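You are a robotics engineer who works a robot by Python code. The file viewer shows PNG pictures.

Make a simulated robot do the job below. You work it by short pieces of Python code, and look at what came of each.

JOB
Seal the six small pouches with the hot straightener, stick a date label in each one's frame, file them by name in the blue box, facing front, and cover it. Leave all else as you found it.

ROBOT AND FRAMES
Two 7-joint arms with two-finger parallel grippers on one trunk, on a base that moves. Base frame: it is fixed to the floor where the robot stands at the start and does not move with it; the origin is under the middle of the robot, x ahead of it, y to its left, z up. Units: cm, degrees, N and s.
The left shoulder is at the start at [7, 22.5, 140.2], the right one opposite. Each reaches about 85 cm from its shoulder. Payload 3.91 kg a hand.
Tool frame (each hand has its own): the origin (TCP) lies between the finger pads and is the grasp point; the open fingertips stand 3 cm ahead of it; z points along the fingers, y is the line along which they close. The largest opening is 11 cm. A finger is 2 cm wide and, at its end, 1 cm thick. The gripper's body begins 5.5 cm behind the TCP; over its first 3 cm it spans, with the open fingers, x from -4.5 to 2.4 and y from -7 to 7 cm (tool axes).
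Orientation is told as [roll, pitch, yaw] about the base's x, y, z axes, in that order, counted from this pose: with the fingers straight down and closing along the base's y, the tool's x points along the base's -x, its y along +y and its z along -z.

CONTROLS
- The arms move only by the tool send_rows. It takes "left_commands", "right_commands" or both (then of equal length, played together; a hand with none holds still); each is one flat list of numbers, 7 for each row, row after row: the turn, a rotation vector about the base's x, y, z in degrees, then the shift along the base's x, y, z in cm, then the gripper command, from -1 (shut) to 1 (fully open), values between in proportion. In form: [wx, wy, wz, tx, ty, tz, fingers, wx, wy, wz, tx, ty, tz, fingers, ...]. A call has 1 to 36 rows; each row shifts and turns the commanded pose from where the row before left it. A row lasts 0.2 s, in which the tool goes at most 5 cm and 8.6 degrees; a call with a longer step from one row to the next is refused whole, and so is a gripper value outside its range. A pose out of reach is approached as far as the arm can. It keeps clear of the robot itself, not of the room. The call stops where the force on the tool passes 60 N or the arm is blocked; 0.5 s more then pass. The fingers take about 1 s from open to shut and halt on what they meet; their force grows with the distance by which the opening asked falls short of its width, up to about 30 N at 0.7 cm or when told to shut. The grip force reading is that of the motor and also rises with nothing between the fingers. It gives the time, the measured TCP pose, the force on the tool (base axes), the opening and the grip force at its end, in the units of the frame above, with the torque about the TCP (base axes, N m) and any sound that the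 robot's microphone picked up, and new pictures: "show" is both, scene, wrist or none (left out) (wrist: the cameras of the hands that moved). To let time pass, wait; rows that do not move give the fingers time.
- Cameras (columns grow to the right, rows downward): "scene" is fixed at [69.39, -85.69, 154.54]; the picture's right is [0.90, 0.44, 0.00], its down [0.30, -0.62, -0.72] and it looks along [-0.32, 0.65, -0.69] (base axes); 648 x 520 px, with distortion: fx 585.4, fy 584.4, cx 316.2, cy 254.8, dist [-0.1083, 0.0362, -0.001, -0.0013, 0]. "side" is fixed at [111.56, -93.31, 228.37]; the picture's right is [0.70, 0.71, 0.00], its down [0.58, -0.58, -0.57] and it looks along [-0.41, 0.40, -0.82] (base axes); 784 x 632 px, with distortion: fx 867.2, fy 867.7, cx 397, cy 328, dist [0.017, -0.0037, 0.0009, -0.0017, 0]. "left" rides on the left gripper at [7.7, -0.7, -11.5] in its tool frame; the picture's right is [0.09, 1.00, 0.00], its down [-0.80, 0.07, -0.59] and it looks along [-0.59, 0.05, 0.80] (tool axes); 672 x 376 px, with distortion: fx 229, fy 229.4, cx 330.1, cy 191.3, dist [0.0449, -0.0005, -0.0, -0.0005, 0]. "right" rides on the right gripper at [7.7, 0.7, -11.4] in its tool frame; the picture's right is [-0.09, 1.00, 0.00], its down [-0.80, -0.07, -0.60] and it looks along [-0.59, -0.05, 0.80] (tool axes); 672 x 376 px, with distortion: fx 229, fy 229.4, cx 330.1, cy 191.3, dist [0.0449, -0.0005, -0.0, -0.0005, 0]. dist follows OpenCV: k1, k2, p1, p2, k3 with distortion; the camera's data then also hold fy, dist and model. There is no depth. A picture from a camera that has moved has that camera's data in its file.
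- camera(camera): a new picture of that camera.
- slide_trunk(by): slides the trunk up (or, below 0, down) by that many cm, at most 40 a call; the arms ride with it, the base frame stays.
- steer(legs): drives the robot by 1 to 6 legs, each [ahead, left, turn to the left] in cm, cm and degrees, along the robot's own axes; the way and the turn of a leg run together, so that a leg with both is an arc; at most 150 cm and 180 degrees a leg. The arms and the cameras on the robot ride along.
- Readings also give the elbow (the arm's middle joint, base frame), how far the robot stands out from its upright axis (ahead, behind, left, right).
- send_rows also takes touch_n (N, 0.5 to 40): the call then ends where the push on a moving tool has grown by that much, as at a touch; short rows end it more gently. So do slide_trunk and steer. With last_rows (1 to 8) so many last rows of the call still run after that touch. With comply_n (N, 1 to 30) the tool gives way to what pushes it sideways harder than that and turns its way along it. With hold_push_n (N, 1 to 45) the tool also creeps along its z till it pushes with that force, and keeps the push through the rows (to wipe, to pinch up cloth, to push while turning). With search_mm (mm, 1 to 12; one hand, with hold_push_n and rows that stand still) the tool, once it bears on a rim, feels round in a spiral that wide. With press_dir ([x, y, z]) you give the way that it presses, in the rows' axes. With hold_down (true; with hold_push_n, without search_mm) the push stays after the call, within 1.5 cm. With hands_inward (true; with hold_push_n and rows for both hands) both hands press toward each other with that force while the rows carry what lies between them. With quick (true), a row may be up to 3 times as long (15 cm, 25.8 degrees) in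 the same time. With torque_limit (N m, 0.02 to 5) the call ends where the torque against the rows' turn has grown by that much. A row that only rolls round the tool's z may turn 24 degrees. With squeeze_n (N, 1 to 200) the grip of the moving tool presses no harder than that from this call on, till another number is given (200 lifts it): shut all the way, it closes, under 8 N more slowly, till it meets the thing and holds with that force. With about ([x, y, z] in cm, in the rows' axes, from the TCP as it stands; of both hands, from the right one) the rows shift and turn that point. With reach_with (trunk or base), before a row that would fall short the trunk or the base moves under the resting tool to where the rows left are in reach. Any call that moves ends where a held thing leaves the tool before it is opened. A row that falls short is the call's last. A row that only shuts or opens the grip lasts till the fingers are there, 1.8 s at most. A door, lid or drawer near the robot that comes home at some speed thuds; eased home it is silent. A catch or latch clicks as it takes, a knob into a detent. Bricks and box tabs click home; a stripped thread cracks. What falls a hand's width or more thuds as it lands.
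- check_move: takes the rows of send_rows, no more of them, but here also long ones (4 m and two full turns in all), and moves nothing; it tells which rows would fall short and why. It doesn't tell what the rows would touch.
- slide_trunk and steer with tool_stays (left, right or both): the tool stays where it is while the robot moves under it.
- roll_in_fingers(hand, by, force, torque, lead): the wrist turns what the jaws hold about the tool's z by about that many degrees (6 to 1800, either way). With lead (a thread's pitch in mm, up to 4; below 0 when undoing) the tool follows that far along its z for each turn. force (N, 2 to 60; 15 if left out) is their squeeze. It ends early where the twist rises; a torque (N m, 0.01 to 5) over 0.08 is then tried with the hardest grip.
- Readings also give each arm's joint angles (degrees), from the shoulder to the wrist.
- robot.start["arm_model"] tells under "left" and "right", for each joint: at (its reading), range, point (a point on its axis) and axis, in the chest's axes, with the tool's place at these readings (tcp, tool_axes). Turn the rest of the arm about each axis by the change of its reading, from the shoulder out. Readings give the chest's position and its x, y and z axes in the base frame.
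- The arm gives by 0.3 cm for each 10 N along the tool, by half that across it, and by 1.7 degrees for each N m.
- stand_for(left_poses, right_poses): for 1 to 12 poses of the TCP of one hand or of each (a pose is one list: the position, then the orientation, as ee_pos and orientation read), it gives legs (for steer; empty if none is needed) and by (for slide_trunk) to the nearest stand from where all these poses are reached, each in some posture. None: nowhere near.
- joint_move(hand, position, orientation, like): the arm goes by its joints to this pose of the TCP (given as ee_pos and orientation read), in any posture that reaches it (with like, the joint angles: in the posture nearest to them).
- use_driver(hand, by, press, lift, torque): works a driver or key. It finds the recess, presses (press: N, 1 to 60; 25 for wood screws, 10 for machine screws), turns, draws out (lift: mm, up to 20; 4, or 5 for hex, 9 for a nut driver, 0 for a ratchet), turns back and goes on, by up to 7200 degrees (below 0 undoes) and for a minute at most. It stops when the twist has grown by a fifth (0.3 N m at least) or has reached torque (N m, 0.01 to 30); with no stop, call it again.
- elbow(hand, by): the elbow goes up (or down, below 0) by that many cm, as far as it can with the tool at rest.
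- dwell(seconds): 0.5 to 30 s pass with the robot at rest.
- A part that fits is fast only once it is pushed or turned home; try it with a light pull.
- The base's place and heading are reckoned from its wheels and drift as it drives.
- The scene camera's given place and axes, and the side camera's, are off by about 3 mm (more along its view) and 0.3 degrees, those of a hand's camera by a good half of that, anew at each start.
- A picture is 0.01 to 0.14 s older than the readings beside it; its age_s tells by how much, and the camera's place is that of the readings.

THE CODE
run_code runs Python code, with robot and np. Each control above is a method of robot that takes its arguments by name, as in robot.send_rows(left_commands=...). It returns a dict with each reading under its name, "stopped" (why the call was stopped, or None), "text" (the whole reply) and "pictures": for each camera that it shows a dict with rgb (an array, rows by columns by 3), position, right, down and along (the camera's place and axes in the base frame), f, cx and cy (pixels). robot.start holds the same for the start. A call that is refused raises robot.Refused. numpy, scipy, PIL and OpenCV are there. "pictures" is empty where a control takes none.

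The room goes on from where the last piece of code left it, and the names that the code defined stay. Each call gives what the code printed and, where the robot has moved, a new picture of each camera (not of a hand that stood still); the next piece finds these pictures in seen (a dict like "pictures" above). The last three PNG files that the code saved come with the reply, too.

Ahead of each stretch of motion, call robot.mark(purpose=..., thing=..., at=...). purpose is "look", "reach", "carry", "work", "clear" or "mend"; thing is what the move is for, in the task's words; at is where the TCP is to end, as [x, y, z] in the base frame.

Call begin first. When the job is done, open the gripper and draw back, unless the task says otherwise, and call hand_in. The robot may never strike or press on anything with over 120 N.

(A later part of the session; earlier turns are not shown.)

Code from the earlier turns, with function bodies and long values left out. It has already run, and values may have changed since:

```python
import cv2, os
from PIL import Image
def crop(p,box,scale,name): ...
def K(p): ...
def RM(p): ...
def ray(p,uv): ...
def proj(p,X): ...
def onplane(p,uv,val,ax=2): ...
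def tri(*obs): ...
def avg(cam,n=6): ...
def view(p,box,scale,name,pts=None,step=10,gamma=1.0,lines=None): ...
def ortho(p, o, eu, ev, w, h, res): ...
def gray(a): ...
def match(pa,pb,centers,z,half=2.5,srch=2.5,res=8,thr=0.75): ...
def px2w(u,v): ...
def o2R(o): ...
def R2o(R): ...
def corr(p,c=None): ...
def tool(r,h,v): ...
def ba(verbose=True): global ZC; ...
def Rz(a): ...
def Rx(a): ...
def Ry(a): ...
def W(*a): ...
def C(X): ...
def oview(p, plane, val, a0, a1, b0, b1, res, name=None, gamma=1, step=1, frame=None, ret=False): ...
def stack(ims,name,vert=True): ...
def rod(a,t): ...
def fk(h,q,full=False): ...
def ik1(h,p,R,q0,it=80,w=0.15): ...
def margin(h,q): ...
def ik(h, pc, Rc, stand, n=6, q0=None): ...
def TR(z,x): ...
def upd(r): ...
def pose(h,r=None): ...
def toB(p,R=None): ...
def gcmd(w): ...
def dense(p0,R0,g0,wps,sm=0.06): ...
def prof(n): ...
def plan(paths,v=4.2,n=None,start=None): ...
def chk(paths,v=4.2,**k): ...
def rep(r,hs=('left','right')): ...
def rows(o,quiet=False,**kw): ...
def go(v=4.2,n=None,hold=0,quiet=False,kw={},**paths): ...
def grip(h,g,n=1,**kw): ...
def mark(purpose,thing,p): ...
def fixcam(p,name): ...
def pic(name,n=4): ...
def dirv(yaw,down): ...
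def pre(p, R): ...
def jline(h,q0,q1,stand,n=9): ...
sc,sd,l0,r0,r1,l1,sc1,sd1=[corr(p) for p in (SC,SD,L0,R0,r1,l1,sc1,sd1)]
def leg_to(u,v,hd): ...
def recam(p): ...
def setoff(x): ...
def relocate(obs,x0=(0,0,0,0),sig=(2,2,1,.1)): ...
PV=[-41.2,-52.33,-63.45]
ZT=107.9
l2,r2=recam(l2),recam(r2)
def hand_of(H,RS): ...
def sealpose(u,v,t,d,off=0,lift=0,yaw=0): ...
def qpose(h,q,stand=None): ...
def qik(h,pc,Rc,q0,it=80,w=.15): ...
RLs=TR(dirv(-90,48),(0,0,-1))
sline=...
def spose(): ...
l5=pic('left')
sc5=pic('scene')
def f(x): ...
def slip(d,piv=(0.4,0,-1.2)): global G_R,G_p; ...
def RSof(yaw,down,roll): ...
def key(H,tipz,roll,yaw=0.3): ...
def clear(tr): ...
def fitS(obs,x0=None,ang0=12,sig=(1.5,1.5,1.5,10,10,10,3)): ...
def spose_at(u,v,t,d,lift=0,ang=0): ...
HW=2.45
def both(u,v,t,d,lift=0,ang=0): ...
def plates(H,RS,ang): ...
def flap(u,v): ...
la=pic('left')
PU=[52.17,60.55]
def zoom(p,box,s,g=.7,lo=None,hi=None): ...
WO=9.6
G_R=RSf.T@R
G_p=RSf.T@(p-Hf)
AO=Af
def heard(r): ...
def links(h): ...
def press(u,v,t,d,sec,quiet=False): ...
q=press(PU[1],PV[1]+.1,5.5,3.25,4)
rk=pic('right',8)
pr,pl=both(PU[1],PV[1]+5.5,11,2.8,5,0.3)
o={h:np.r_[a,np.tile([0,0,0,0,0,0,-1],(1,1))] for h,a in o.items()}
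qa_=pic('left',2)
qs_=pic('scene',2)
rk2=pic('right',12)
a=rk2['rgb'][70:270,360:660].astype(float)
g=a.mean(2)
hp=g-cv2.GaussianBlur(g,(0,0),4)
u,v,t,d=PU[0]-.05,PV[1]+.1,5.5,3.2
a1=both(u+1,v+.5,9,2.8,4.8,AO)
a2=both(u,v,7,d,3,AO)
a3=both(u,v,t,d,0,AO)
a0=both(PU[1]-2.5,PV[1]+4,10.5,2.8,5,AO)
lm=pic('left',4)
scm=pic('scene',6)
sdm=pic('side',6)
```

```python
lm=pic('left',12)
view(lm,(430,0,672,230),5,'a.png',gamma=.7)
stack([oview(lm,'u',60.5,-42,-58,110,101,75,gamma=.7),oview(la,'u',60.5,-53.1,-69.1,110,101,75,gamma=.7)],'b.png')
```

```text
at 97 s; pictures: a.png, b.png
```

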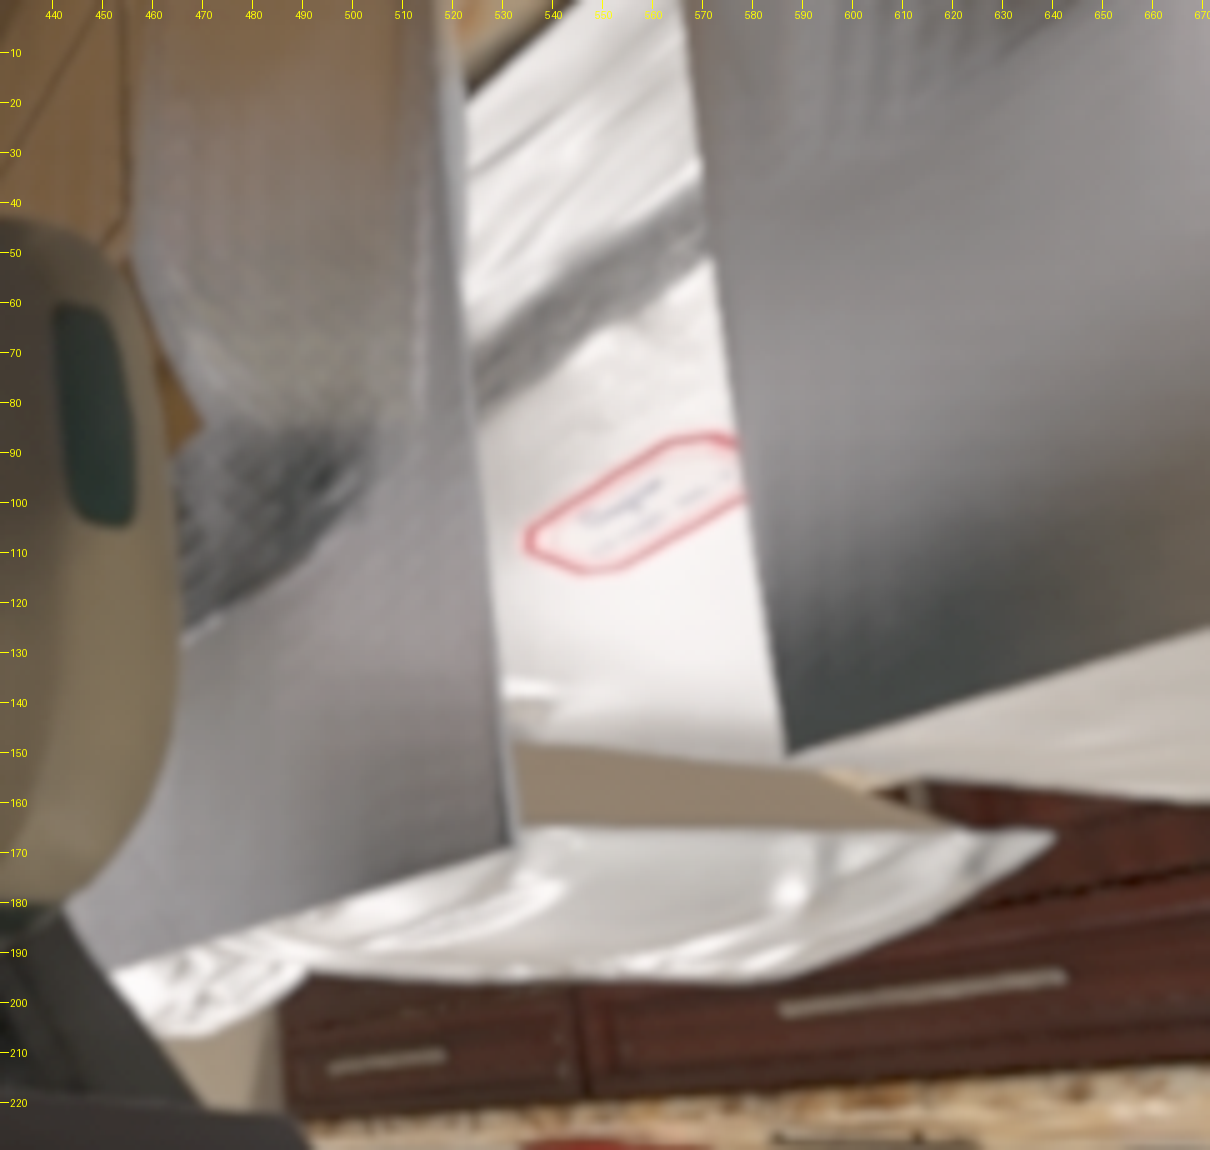

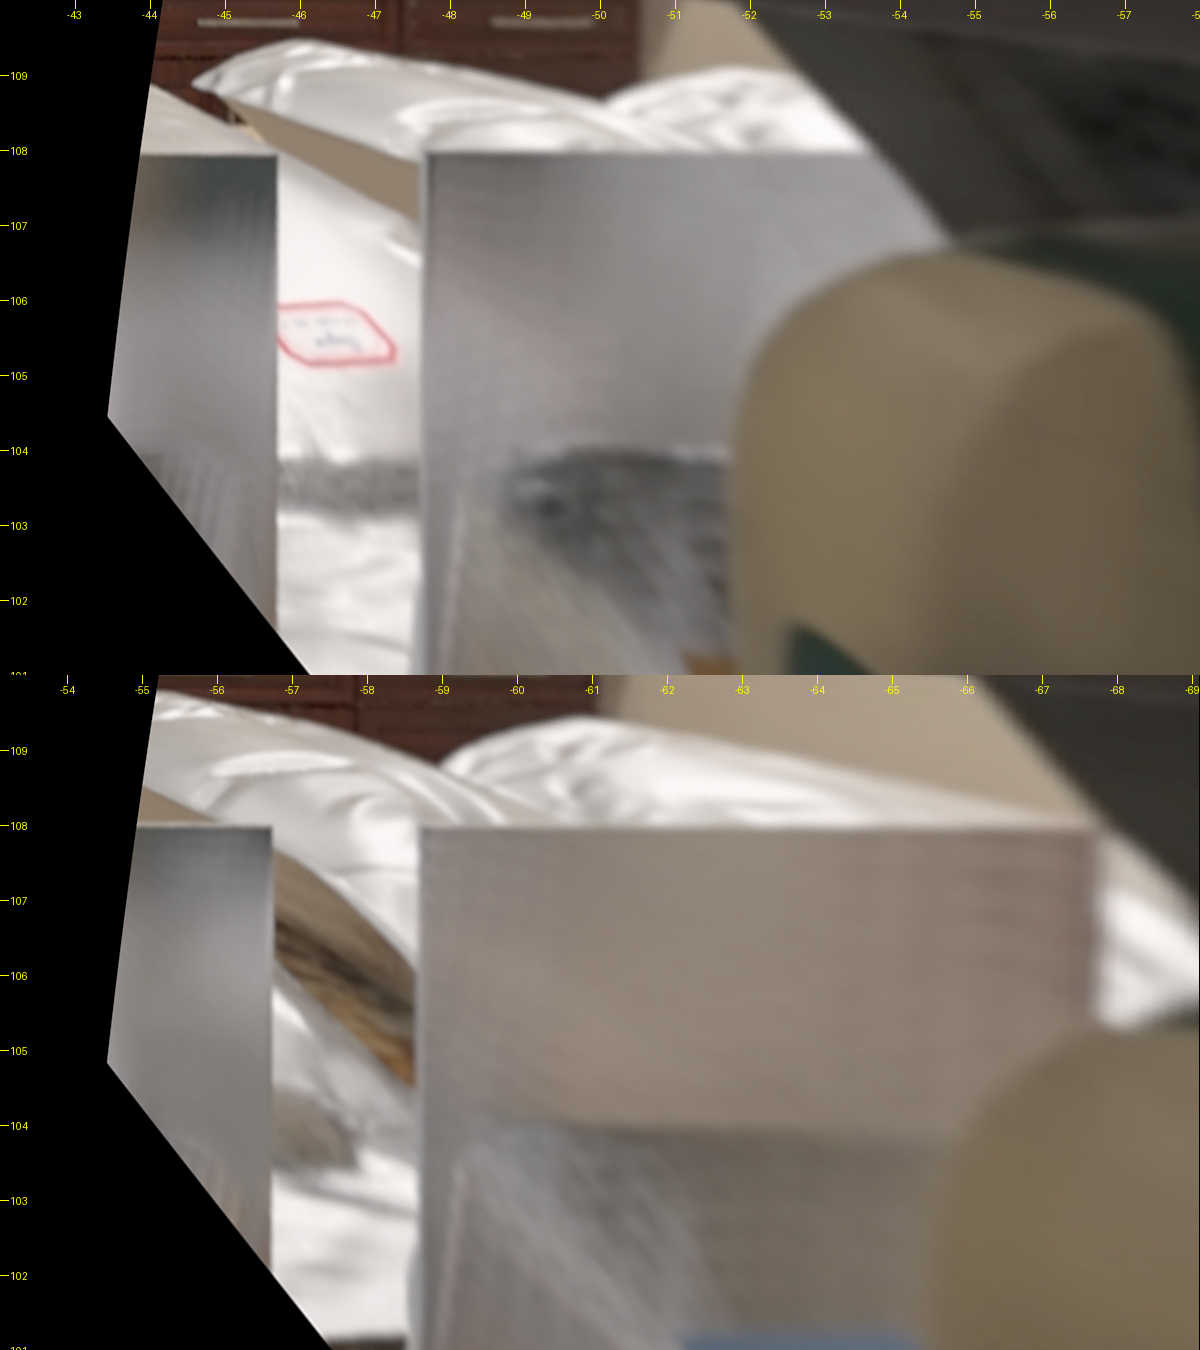

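```python
LOFF=np.array([0,1.5,.7])
def both(u,v,t,d,lift=0,ang=0):
    a=dirv(90,t);n=np.array([-1.,0,0]);RS=np.array([a,np.cross(n,a),n]).T
    c=np.array([u,v,ZT-d+HW/np.cos(np.radians(t))+lift]);H=c-20.2*a
    return hand_of(H,RS@Ry(ang/2)),(c+LOFF,RLs)
mark('work','seal the SUGAR pouch',pose('left')[0])
q=press(PU[0]-.05,PV[1]+.1,5.5,3.15,10.8)
ln=pic('left',6);scn=pic('scene',8);sdn=pic('side',8)
stack([zoom(q['left'],(290,20,400,220),5),zoom(lm,(300,20,370,220),5),zoom(ln,(300,20,370,220),5)],'a.png',vert=False)
stack([zoom(q['scene'],(395,230,475,440),5),zoom(scm,(395,230,475,440),5),zoom(scn,(395,230,475,440),5)],'b.png',vert=False)
stack([zoom(sdm,(375,355,455,450),8),zoom(sdn,(375,355,455,450),8)],'c.png',vert=False)
```

```text
left p [ 52.2  -51.07 107.93] z [ 0.   -0.67 -0.74] x [ 0.01  0.74 -0.67] w 4.02 gf 28.7 F [ 1.6  -5.09  0.1 ] M [ 0.07 -0.02  0.07] q [ 61.  50. -71.  94. -61.  15.  39.]
right p [ 53.59 -73.19 109.35] z [ 0.08  0.99 -0.06] x [ 1.   -0.09 -0.04] w 3.04 gf 28.4 F [-0.74  4.79 -3.3 ] M [-0.65  0.02 -0.07] q [ 34.  49. -51.  81. -41.  50. -59.]
time: 99.0 | left joints allow a turn about the tool's z of: [240.0, -140.0] | right joints allow a turn about the tool's z of: [250.0, -180.0] | heard: click | stopped: None
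held 3.99 28.7 [] [ 1.15 -5.7   0.7 ] [-0.51  5.35 -4.2 ]
open [] 111.3 3.04
at 111 s; pictures: scene, right, left, side, a.png, b.png, c.png
```

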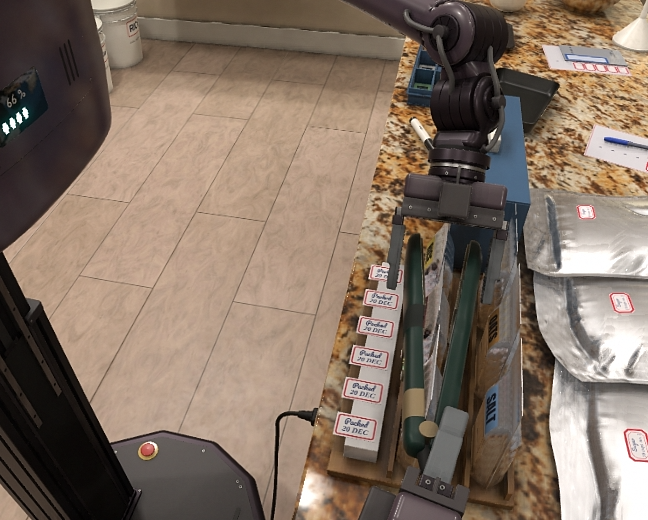

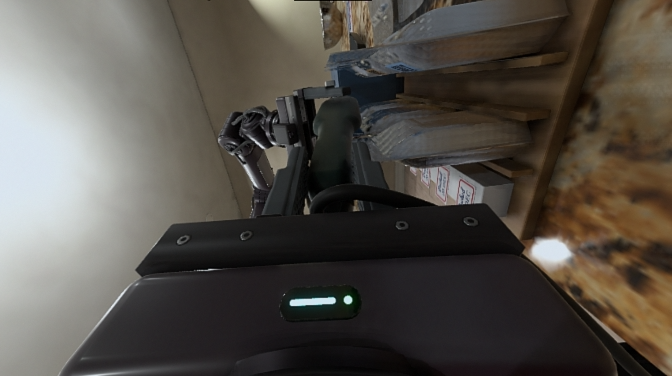

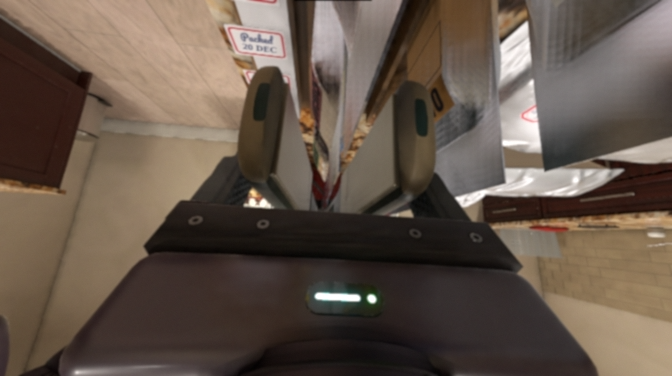

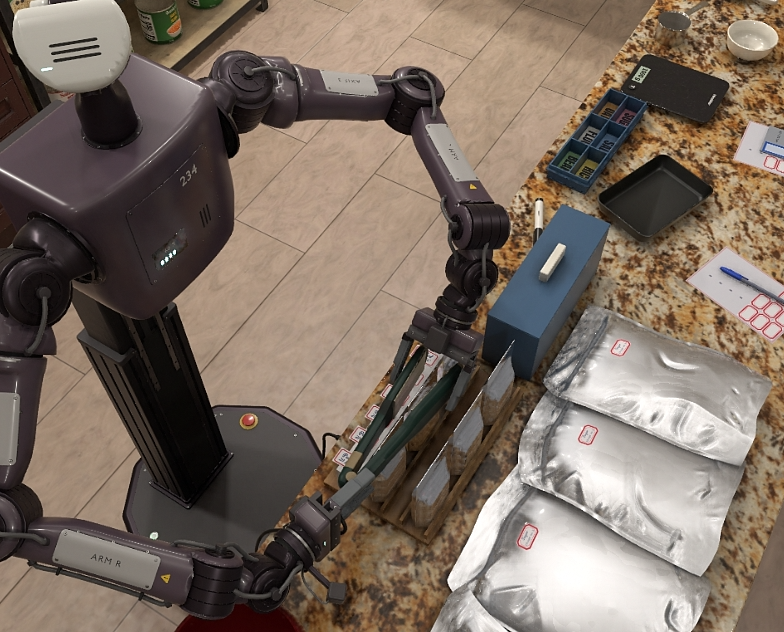

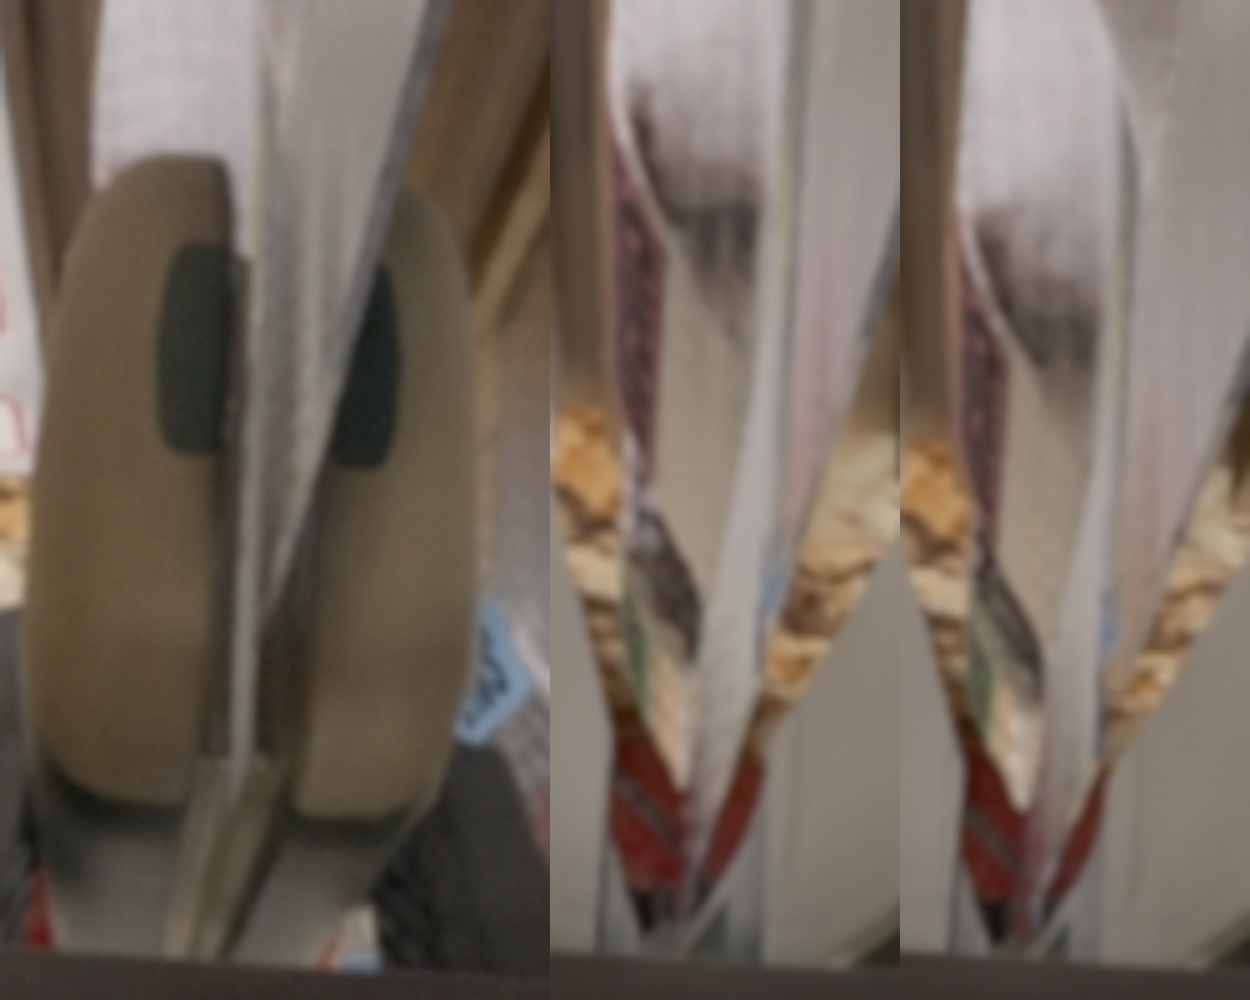

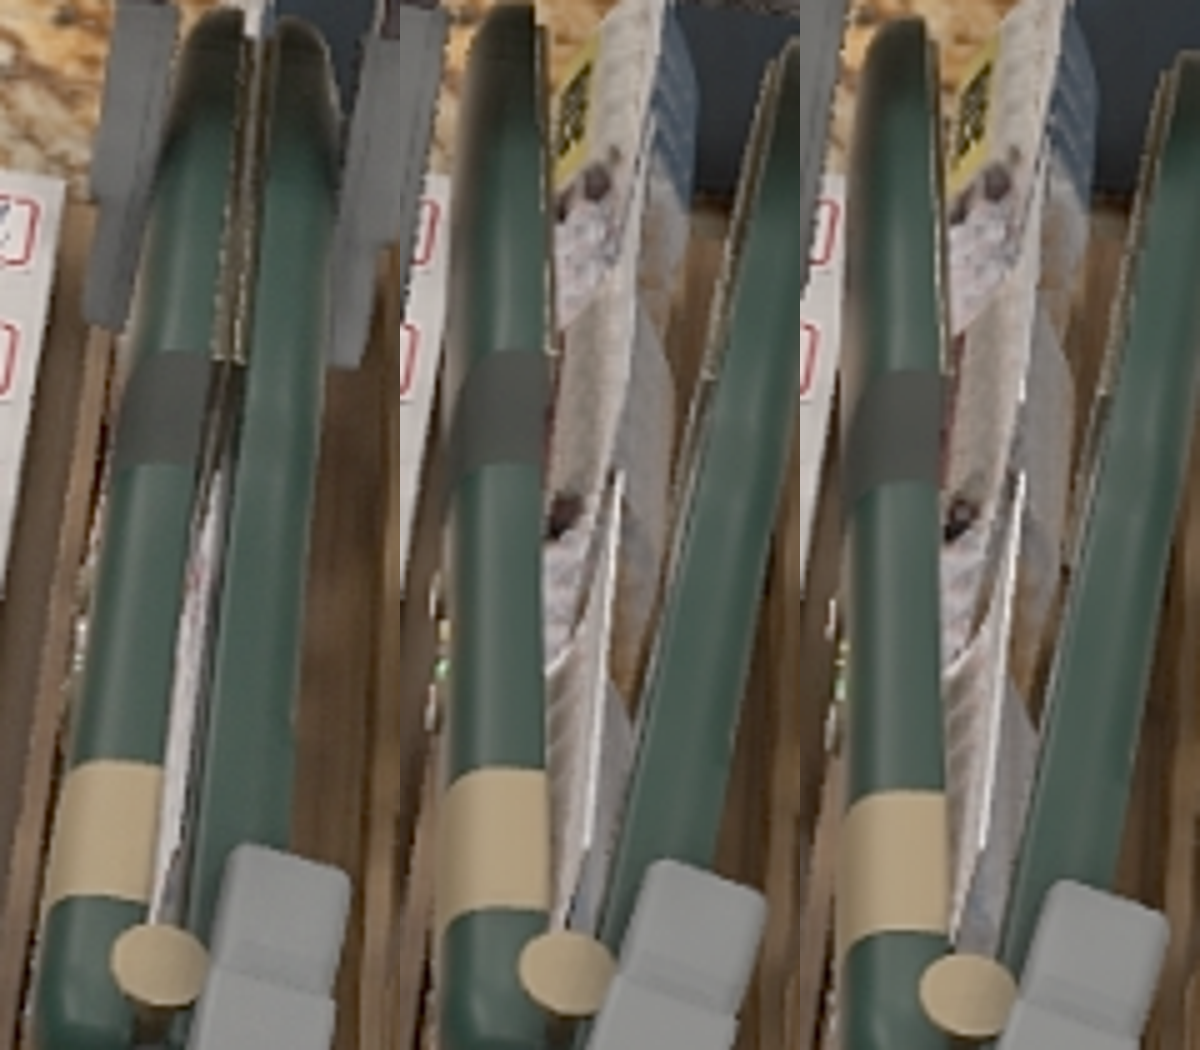

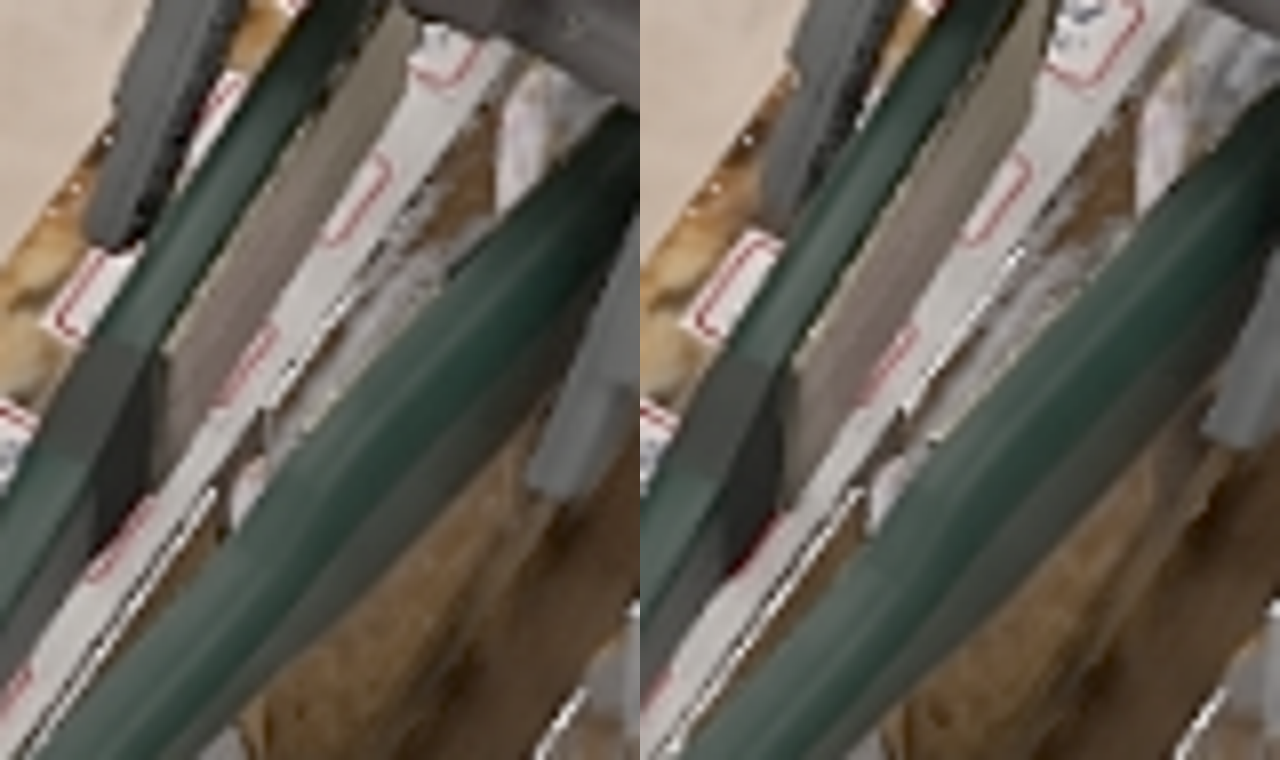

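```python
view(ln,(230,50,450,200),5.5,'a.png',gamma=.6,lines=plates(*spose(),AO),step=5)
view(scn,(395,380,475,470),10,'b.png',gamma=.7,pts=[W(spose()[0]+spose()[1]@[0,-1.65,0])],step=5)
view(sdn,(325,400,405,500),10,'c.png',gamma=.7,pts=[W(spose()[0]+spose()[1]@[0,-1.65,0])],lines=plates(*spose(),AO)[1:],step=5)
```

```text
at 111 s; pictures: a.png, b.png, c.png
```

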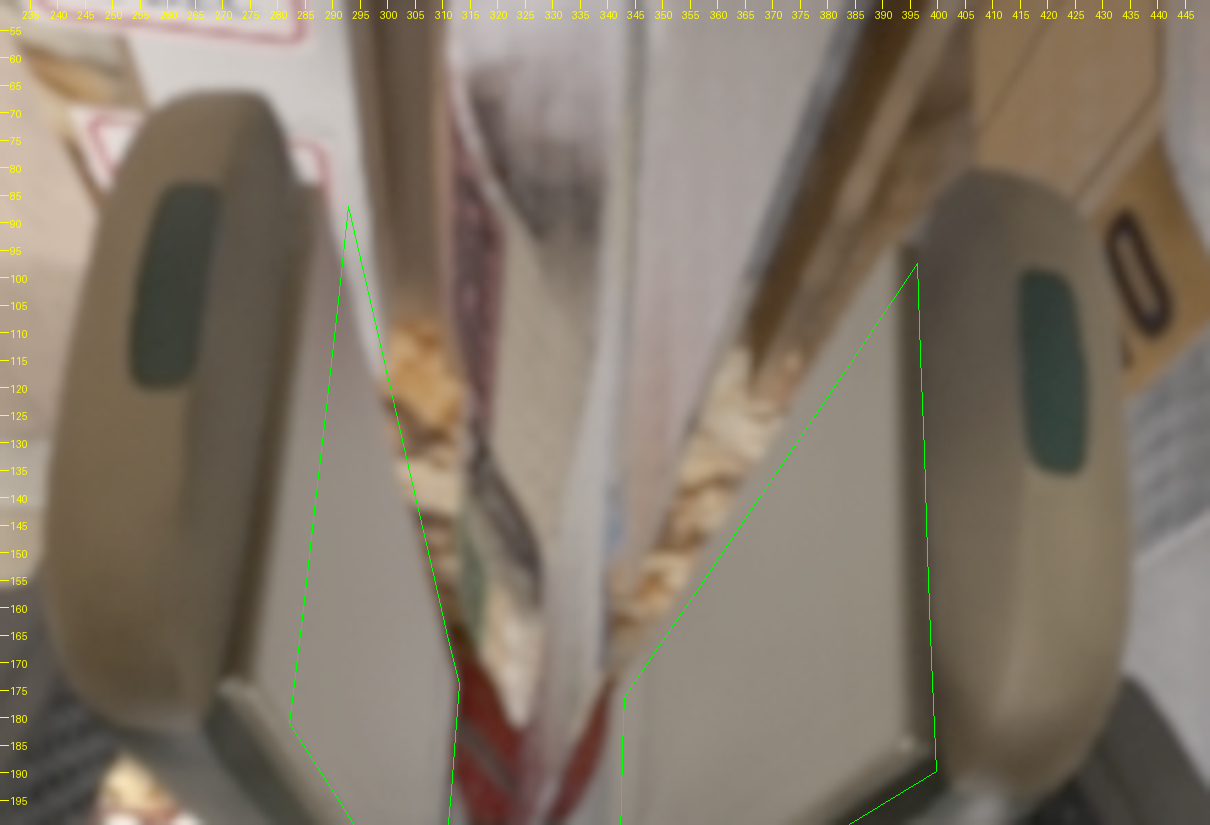

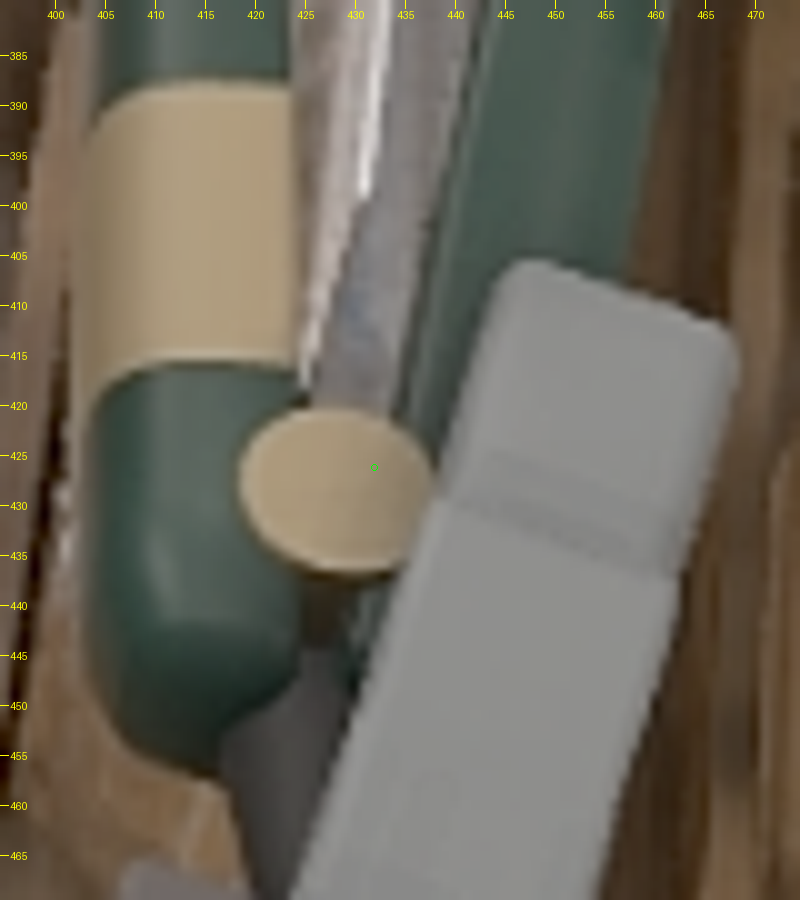

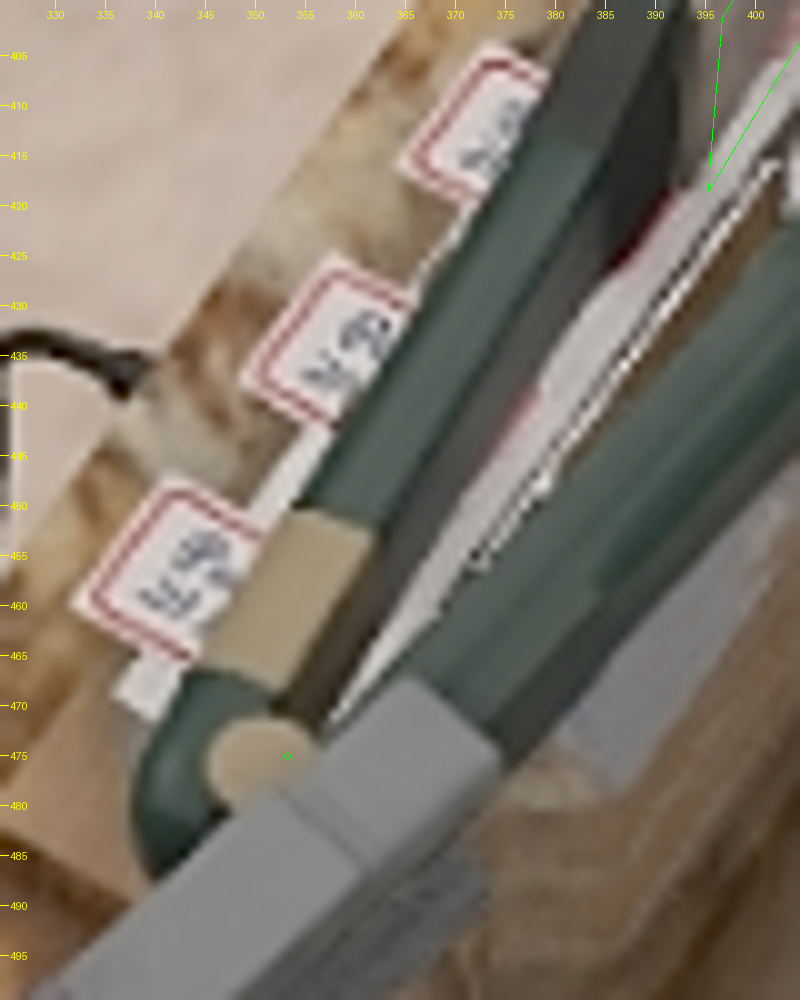

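```python
print(G_p,G_R)
print(pose('right'),pose('left'))
print(spose())
```

```text
[-1.05 -0.1  -1.64] [[-0.08  0.04  1.  ]
 [ 0.05  1.   -0.03]
 [-1.    0.04 -0.09]]
(array([ 53.78, -73.88, 109.25]), array([[ 0.98, -0.04,  0.18],
       [-0.18, -0.06,  0.98],
       [-0.03, -1.  , -0.06]])) (array([ 51.82, -50.54, 107.86]), array([[-0.  ,  1.  ,  0.01],
       [ 0.74,  0.01, -0.67],
       [-0.67,  0.  , -0.74]]))
(array([ 52.25, -72.7 , 109.02]), array([[ 0.1 ,  0.  , -1.  ],
       [ 0.99, -0.1 ,  0.09],
       [-0.1 , -1.  , -0.01]]))
at 111 s; pictures: none, as the robot has not moved
```

```python
print(HW,AO)
H,RS=spose()
view(ln,(160,0,500,376),2.6,'a.png',lines=sline(H,RS,AO) if True else None)
view(scn,(200,200,560,520),2.8,'b.png',lines=sline(H,RS,AO))
view(sdn,(230,300,530,560),3.3,'c.png',lines=sline(H,RS,AO))
```

```text
2.45 11.072747235329288
at 111 s; pictures: a.png, b.png, c.png
```

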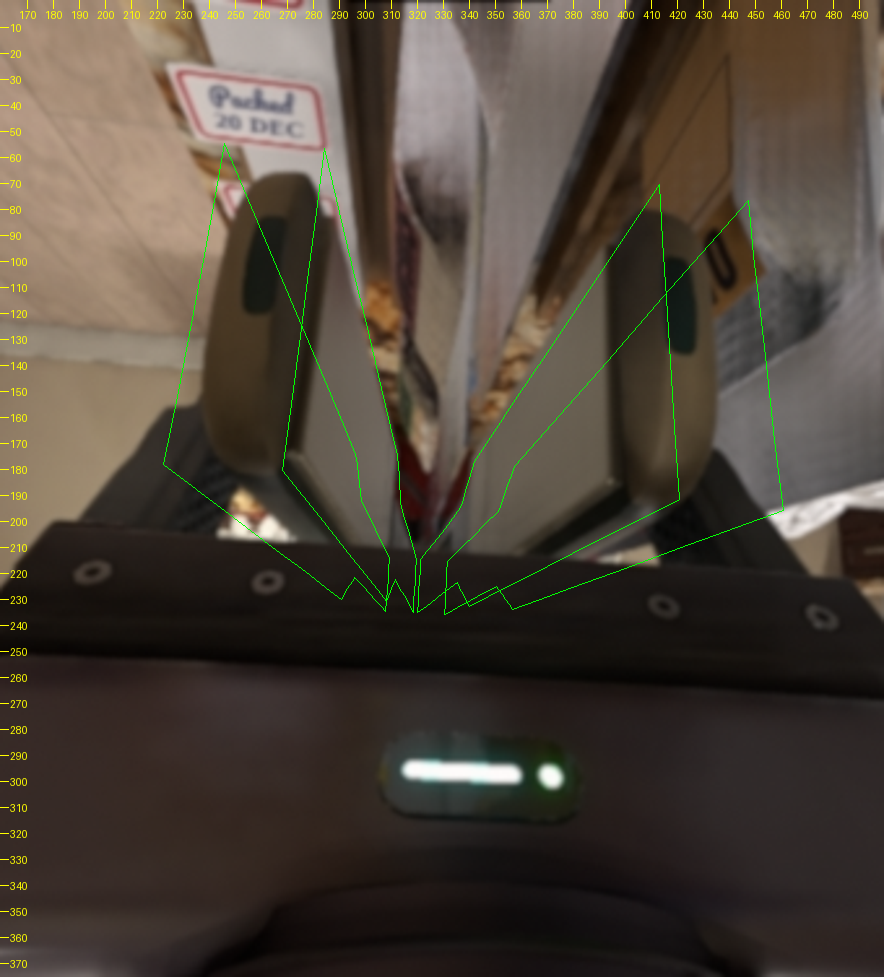

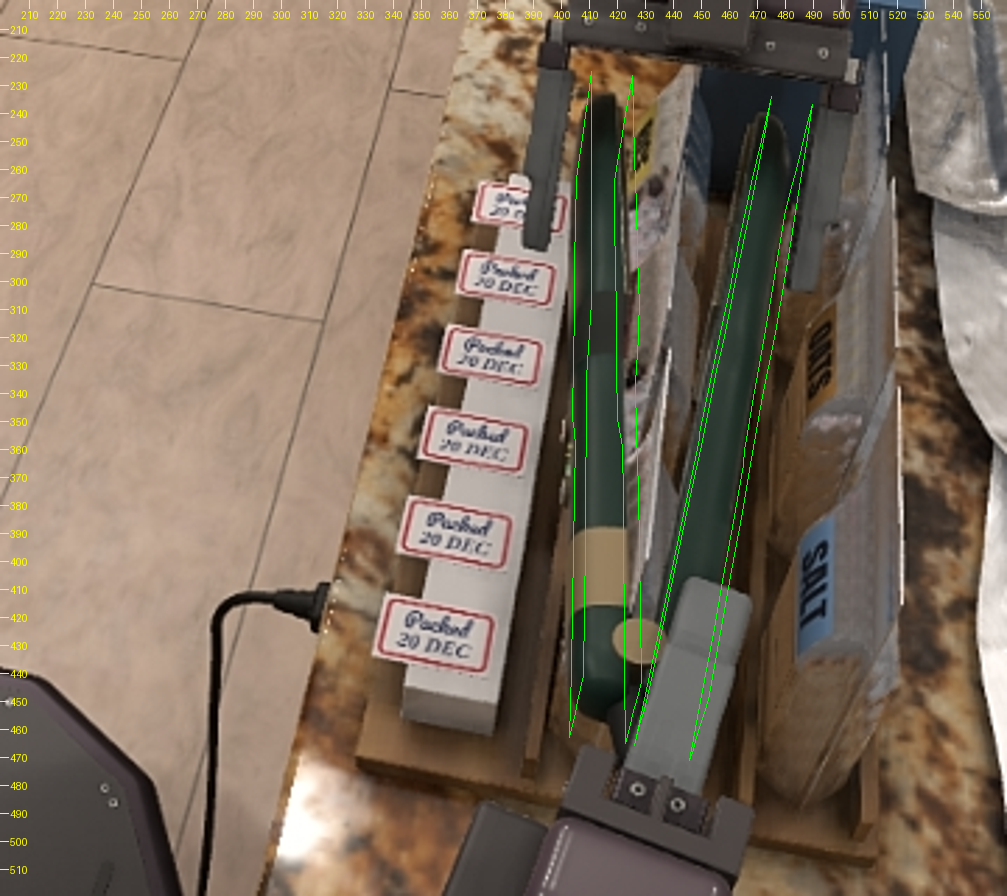

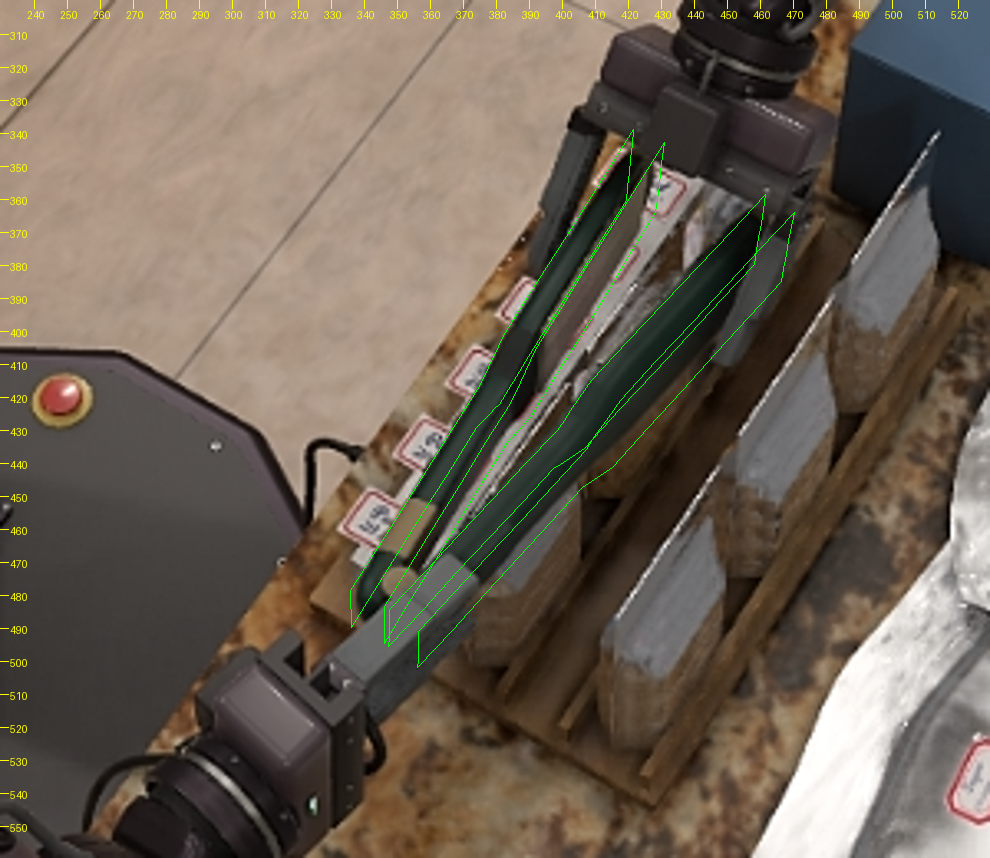

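```python
H,RS=spose()
print(proj(ln,[W(H+RS@Ry(-AO)@np.array([26,w,.1])) for w in(-HW,HW)]),proj(ln,[W(H+RS@np.array([26,w,-.1])) for w in(-HW,HW)]))
print([ (proj(scn,W(H+RS@np.array([0,w,0]))),proj(sdn,W(H+RS@np.array([0,w,0])))) for w in (-1.65,-1.8,-2)])
view(sc,(150,330,560,520),2.4,'a.png',gamma=.8)
view(sd,(150,400,450,632),3.2,'b.png',gamma=.8)
rn=pic('right')
view(rn,(0,0,672,376),1.5,'c.png',gamma=.8,step=50)
```

```text
[[282.21 180.98]
 [292.86  87.06]] [[399.75 189.69]
 [396.37  97.43]]
[(array([[431.94, 426.29]]), array([[353.3 , 475.19]])), (array([[432.21, 425.23]]), array([[353.31, 474.68]])), (array([[432.58, 423.81]]), array([[353.32, 473.98]]))]
at 111 s; pictures: a.png, b.png, c.png
```

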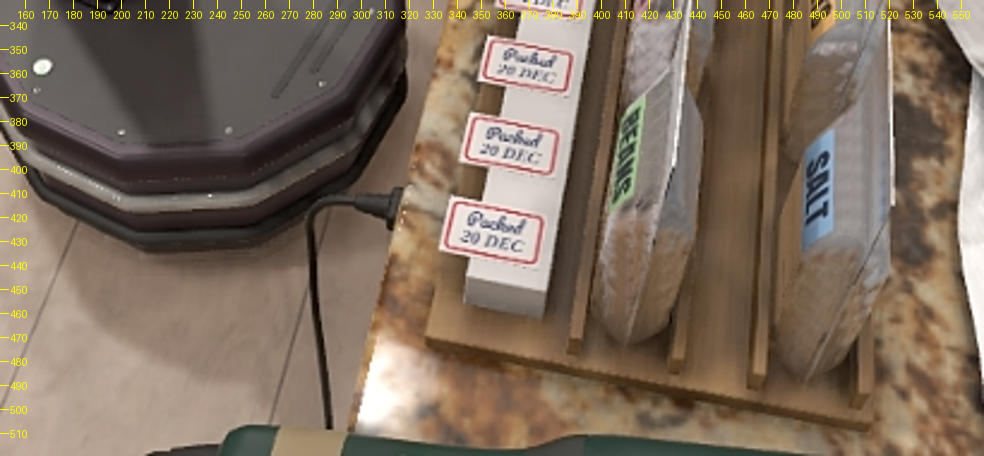

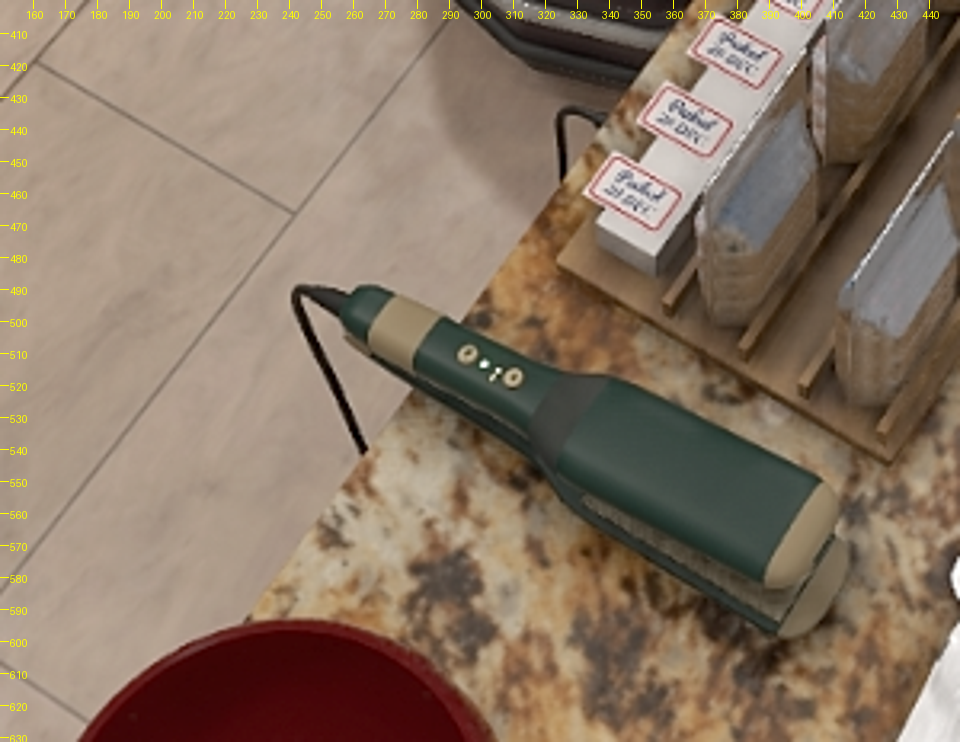

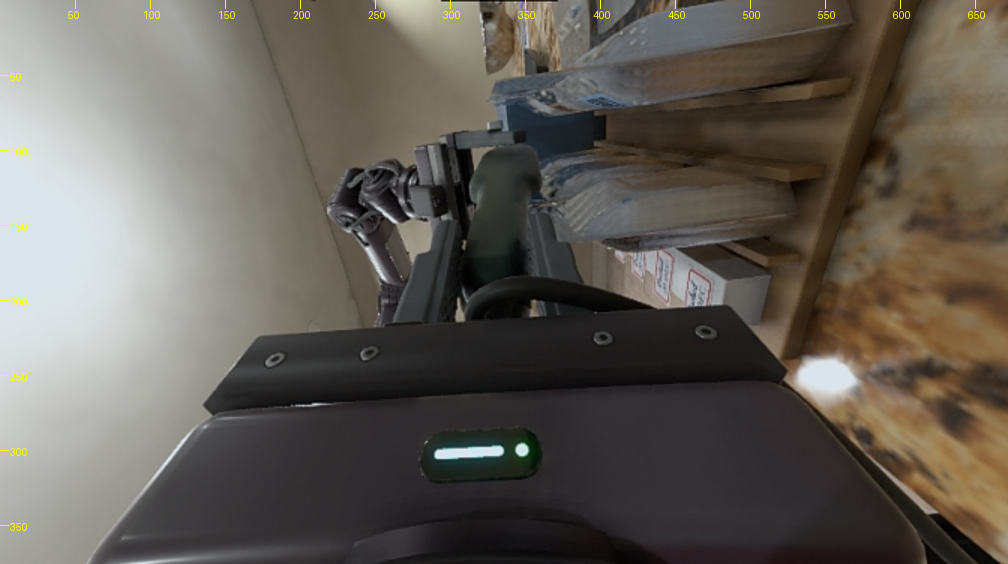

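```python
obs=[(ln,(274.5,174),True,(26,-HW,.1)),(ln,(288,83),True,(26,HW,.1)),(ln,(393.5,184),False,(26,-HW,-.1)),(ln,(392,94),False,(26,HW,-.1)),
     (scn,(428.3,428.3),False,(0,-1.65,0)),(sdn,(350.3,476),False,(0,-1.65,0))]
Hf,RSf,af=fitS(obs,ang0=AO,sig=(.6,.6,.6,3,3,3,.5))
print(Hf,RSf,af)
p,R=pose('right');G_R2=RSf.T@R;G_p2=RSf.T@(p-Hf);print(G_p2,G_p)
print(Hf+RSf@Ry(-af/2)@[20.2,0,0], Hf+RSf@Ry(-af/2)@[20.2,HW,0])
G_old=(G_p.copy(),G_R.copy())
for t in (12,13,13.7,15):
  for d in (3.0,):
    pr,pl=both(PU[0],PV[0],t,d,0,AO)
    P,R=pr
    def corner(x,y,z): return P+R@np.array([x,y,z])
    print(t,P,'body low edge',corner(0,5.6,-5.5).round(1),corner(0,7,-5.5).round(1),corner(0,7,-8.5).round(1),'finger low',corner(0,2.6,3).round(1),corner(0,3.5,-5.5).round(1))
    a=dirv(90,t);c=np.array([0,PV[0],ZT-d+HW/np.cos(np.radians(t))])
    print('   plate lower edge depth at flap ends',[round(d+s*4.6*np.tan(np.radians(t)),2) for s in(-1,1)],'upper edge above top',[round(2*HW/np.cos(np.radians(t))-(d+s*4.6*np.tan(np.radians(t))),2) for s in(-1,1)])
```

```text
dx [-0.17  0.21  0.25 -0.73  0.14  0.18  0.31] res [ 0.5 -0.2 -0.5 -0.2 -0.1  0.1 -0.1  0.5 -0.2  0.1  0.9 -0.4]
[ 51.99 -72.86 108.83] [[ 0.1   0.02 -1.  ]
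 [ 0.99 -0.1   0.1 ]
 [-0.1  -0.99 -0.02]] 11.384728705918779
[-0.88 -0.29 -1.89] [-1.05 -0.1  -1.64]
[ 51.96 -52.76 106.8 ] [ 52.   -53.01 104.36]
12 [ 53.7  -62.11 111.96] body low edge [ 52.5 -68.4 107.4] [ 52.4 -68.6 106. ] [ 51.9 -71.5 106.5] finger low [ 54.1 -59.6 108.9] [ 52.6 -68.  109.5]
   plate lower edge depth at flap ends [np.float64(2.02), np.float64(3.98)] upper edge above top [np.float64(2.99), np.float64(1.03)]
13 [ 53.7  -62.03 112.33] body low edge [ 52.5 -68.4 107.9] [ 52.4 -68.6 106.5] [ 51.9 -71.5 107.1] finger low [ 54.1 -59.6 109.2] [ 52.6 -68.  109.9]
   plate lower edge depth at flap ends [np.float64(1.94), np.float64(4.06)] upper edge above top [np.float64(3.09), np.float64(0.97)]
13.7 [ 53.7  -61.97 112.59] body low edge [ 52.5 -68.4 108.2] [ 52.4 -68.6 106.8] [ 51.9 -71.5 107.4] finger low [ 54.1 -59.6 109.4] [ 52.6 -68.  110.3]
   plate lower edge depth at flap ends [np.float64(1.88), np.float64(4.12)] upper edge above top [np.float64(3.16), np.float64(0.92)]
15 [ 53.7  -61.85 113.08] body low edge [ 52.5 -68.3 108.8] [ 52.4 -68.6 107.5] [ 51.9 -71.5 108.1] finger low [ 54.1 -59.5 109.9] [ 52.6 -67.9 110.9]
   plate lower edge depth at flap ends [np.float64(1.77), np.float64(4.23)] upper edge above top [np.float64(3.31), np.float64(0.84)]
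at 111 s; pictures: none, as the robot has not moved
```

```python
G_p,G_R=G_p2,G_R2
AO=11.3
PU=[52.1,60.5]
def bw(u,v,t,d,lift):
    pr,pl=both(u,v,t,d,lift,AO);return (pr[0],pr[1]),(pl[0],RLs,gcmd(WO))
ks=[bw(PU[0],-52.0,8.5,3.0,1.6),bw(PU[0],-47,12,3.0,1.6),bw(PU[0],-42.2,12.5,3.0,1.0),bw(PU[0],PV[0]-.25,12.5,3.0,0)]
P={'right':[k[0] for k in ks],'left':[k[1] for k in ks]}
r=chk(P,v=2.5)
o,tr=plan(P,2.5)
for p,R in zip(*tr['right']): print(p,(p+R@[0,5.6,-5.5]).round(1),(p+R@[0,2.6,3]).round(1))
```

```text
9 rows: every row is in reach
[ 53.78 -73.88 109.25] [ 52.6 -79.6 104. ] [ 54.2 -71.1 106.5]
[ 53.81 -73.84 109.91] [ 52.6 -79.6 104.7] [ 54.2 -71.1 107.1]
[ 53.86 -73.58 111.21] [ 52.6 -79.4 106.1] [ 54.3 -70.9 108.4]
[ 53.9  -72.45 112.76] [ 52.6 -78.4 107.9] [ 54.3 -69.8 109.8]
[ 53.9  -70.22 113.44] [ 52.6 -76.3 108.7] [ 54.3 -67.7 110.4]
[ 53.9  -67.91 113.7 ] [ 52.6 -74.1 109.1] [ 54.3 -65.4 110.6]
[ 53.9  -65.59 113.64] [ 52.6 -71.8 109.1] [ 54.3 -63.1 110.6]
[ 53.9  -63.6  113.43] [ 52.6 -69.9 108.9] [ 54.3 -61.1 110.3]
[ 53.9  -62.47 112.87] [ 52.6 -68.7 108.3] [ 54.3 -60.  109.8]
[ 53.9  -62.15 112.29] [ 52.6 -68.4 107.8] [ 54.3 -59.7 109.2]
at 111 s; pictures: scene, side
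```

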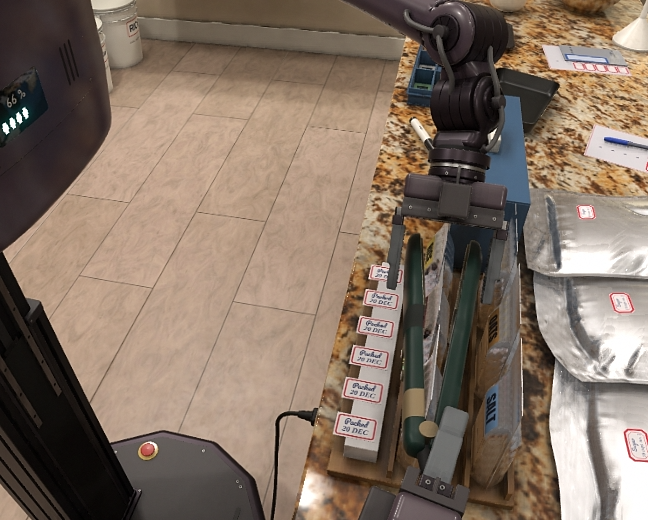

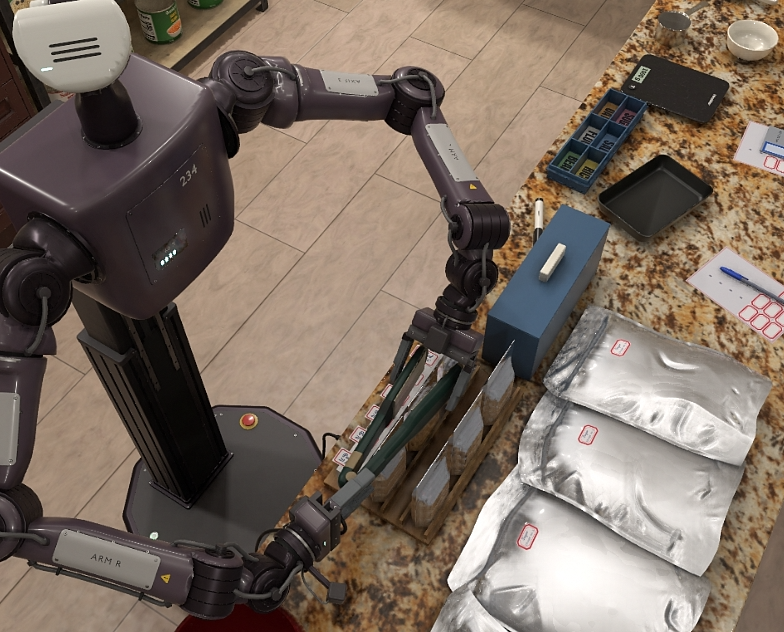

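```python
ks=[bw(PU[0],-52.0,8.5,3.0,1.6),bw(PU[0],-47,12.5,3.0,1.4),bw(PU[0],-42.4,13.2,3.0,0.8),bw(PU[0],PV[0]-.3,13.2,2.95,0)]
P={'right':[k[0] for k in ks],'left':[k[1] for k in ks]}
mark('carry','hot straightener to the RICE pouch',ks[-1][0][0])
r=go(v=2.5,**P,kw=dict(touch_n=5))
ln=pic('left');scn=pic('scene');sdn=pic('side');rn=pic('right')
H,RS=spose();print(H,H+RS@Ry(-AO/2)@[20.2,0,0])
view(ln,(160,0,500,260),2.8,'a.png',lines=plates(H,RS,AO)+[flap(PU[0],PV[0])])
view(sdn,(330,260,560,520),3.6,'b.png',lines=[flap(PU[0],PV[0])])
view(rn,(200,50,520,260),3,'c.png',gamma=.7)
```

```text
right p [ 53.81 -61.93 112.78] z [ 0.18  0.97 -0.19] x [ 0.98 -0.19 -0.02] w 3.04 gf 28.0 F [-0.49  0.52 -4.4 ] M [-0.55 -0.01 -0.03] q [ 34.  42. -48.  95. -37.  22. -49.]
left p [ 52.38 -39.76 108.05] z [-0.   -0.67 -0.74] x [ 0.    0.74 -0.67] w 9.6 gf 0.0 F [-0.11 -0.49 -0.1 ] M [-0.01 -0.03  0.  ] q [ 62.  60. -70.  89. -66.  24.  27.]
time: 118.3 | left joints allow a turn about the tool's z of: [210.0, -150.0] | right joints allow a turn about the tool's z of: [240.0, -170.0] | stopped: None
[ 52.01 -60.97 112.26] [ 51.97 -41.29 107.7 ]
at 119 s; pictures: scene, right, left, side, a.png, b.png, c.png
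```

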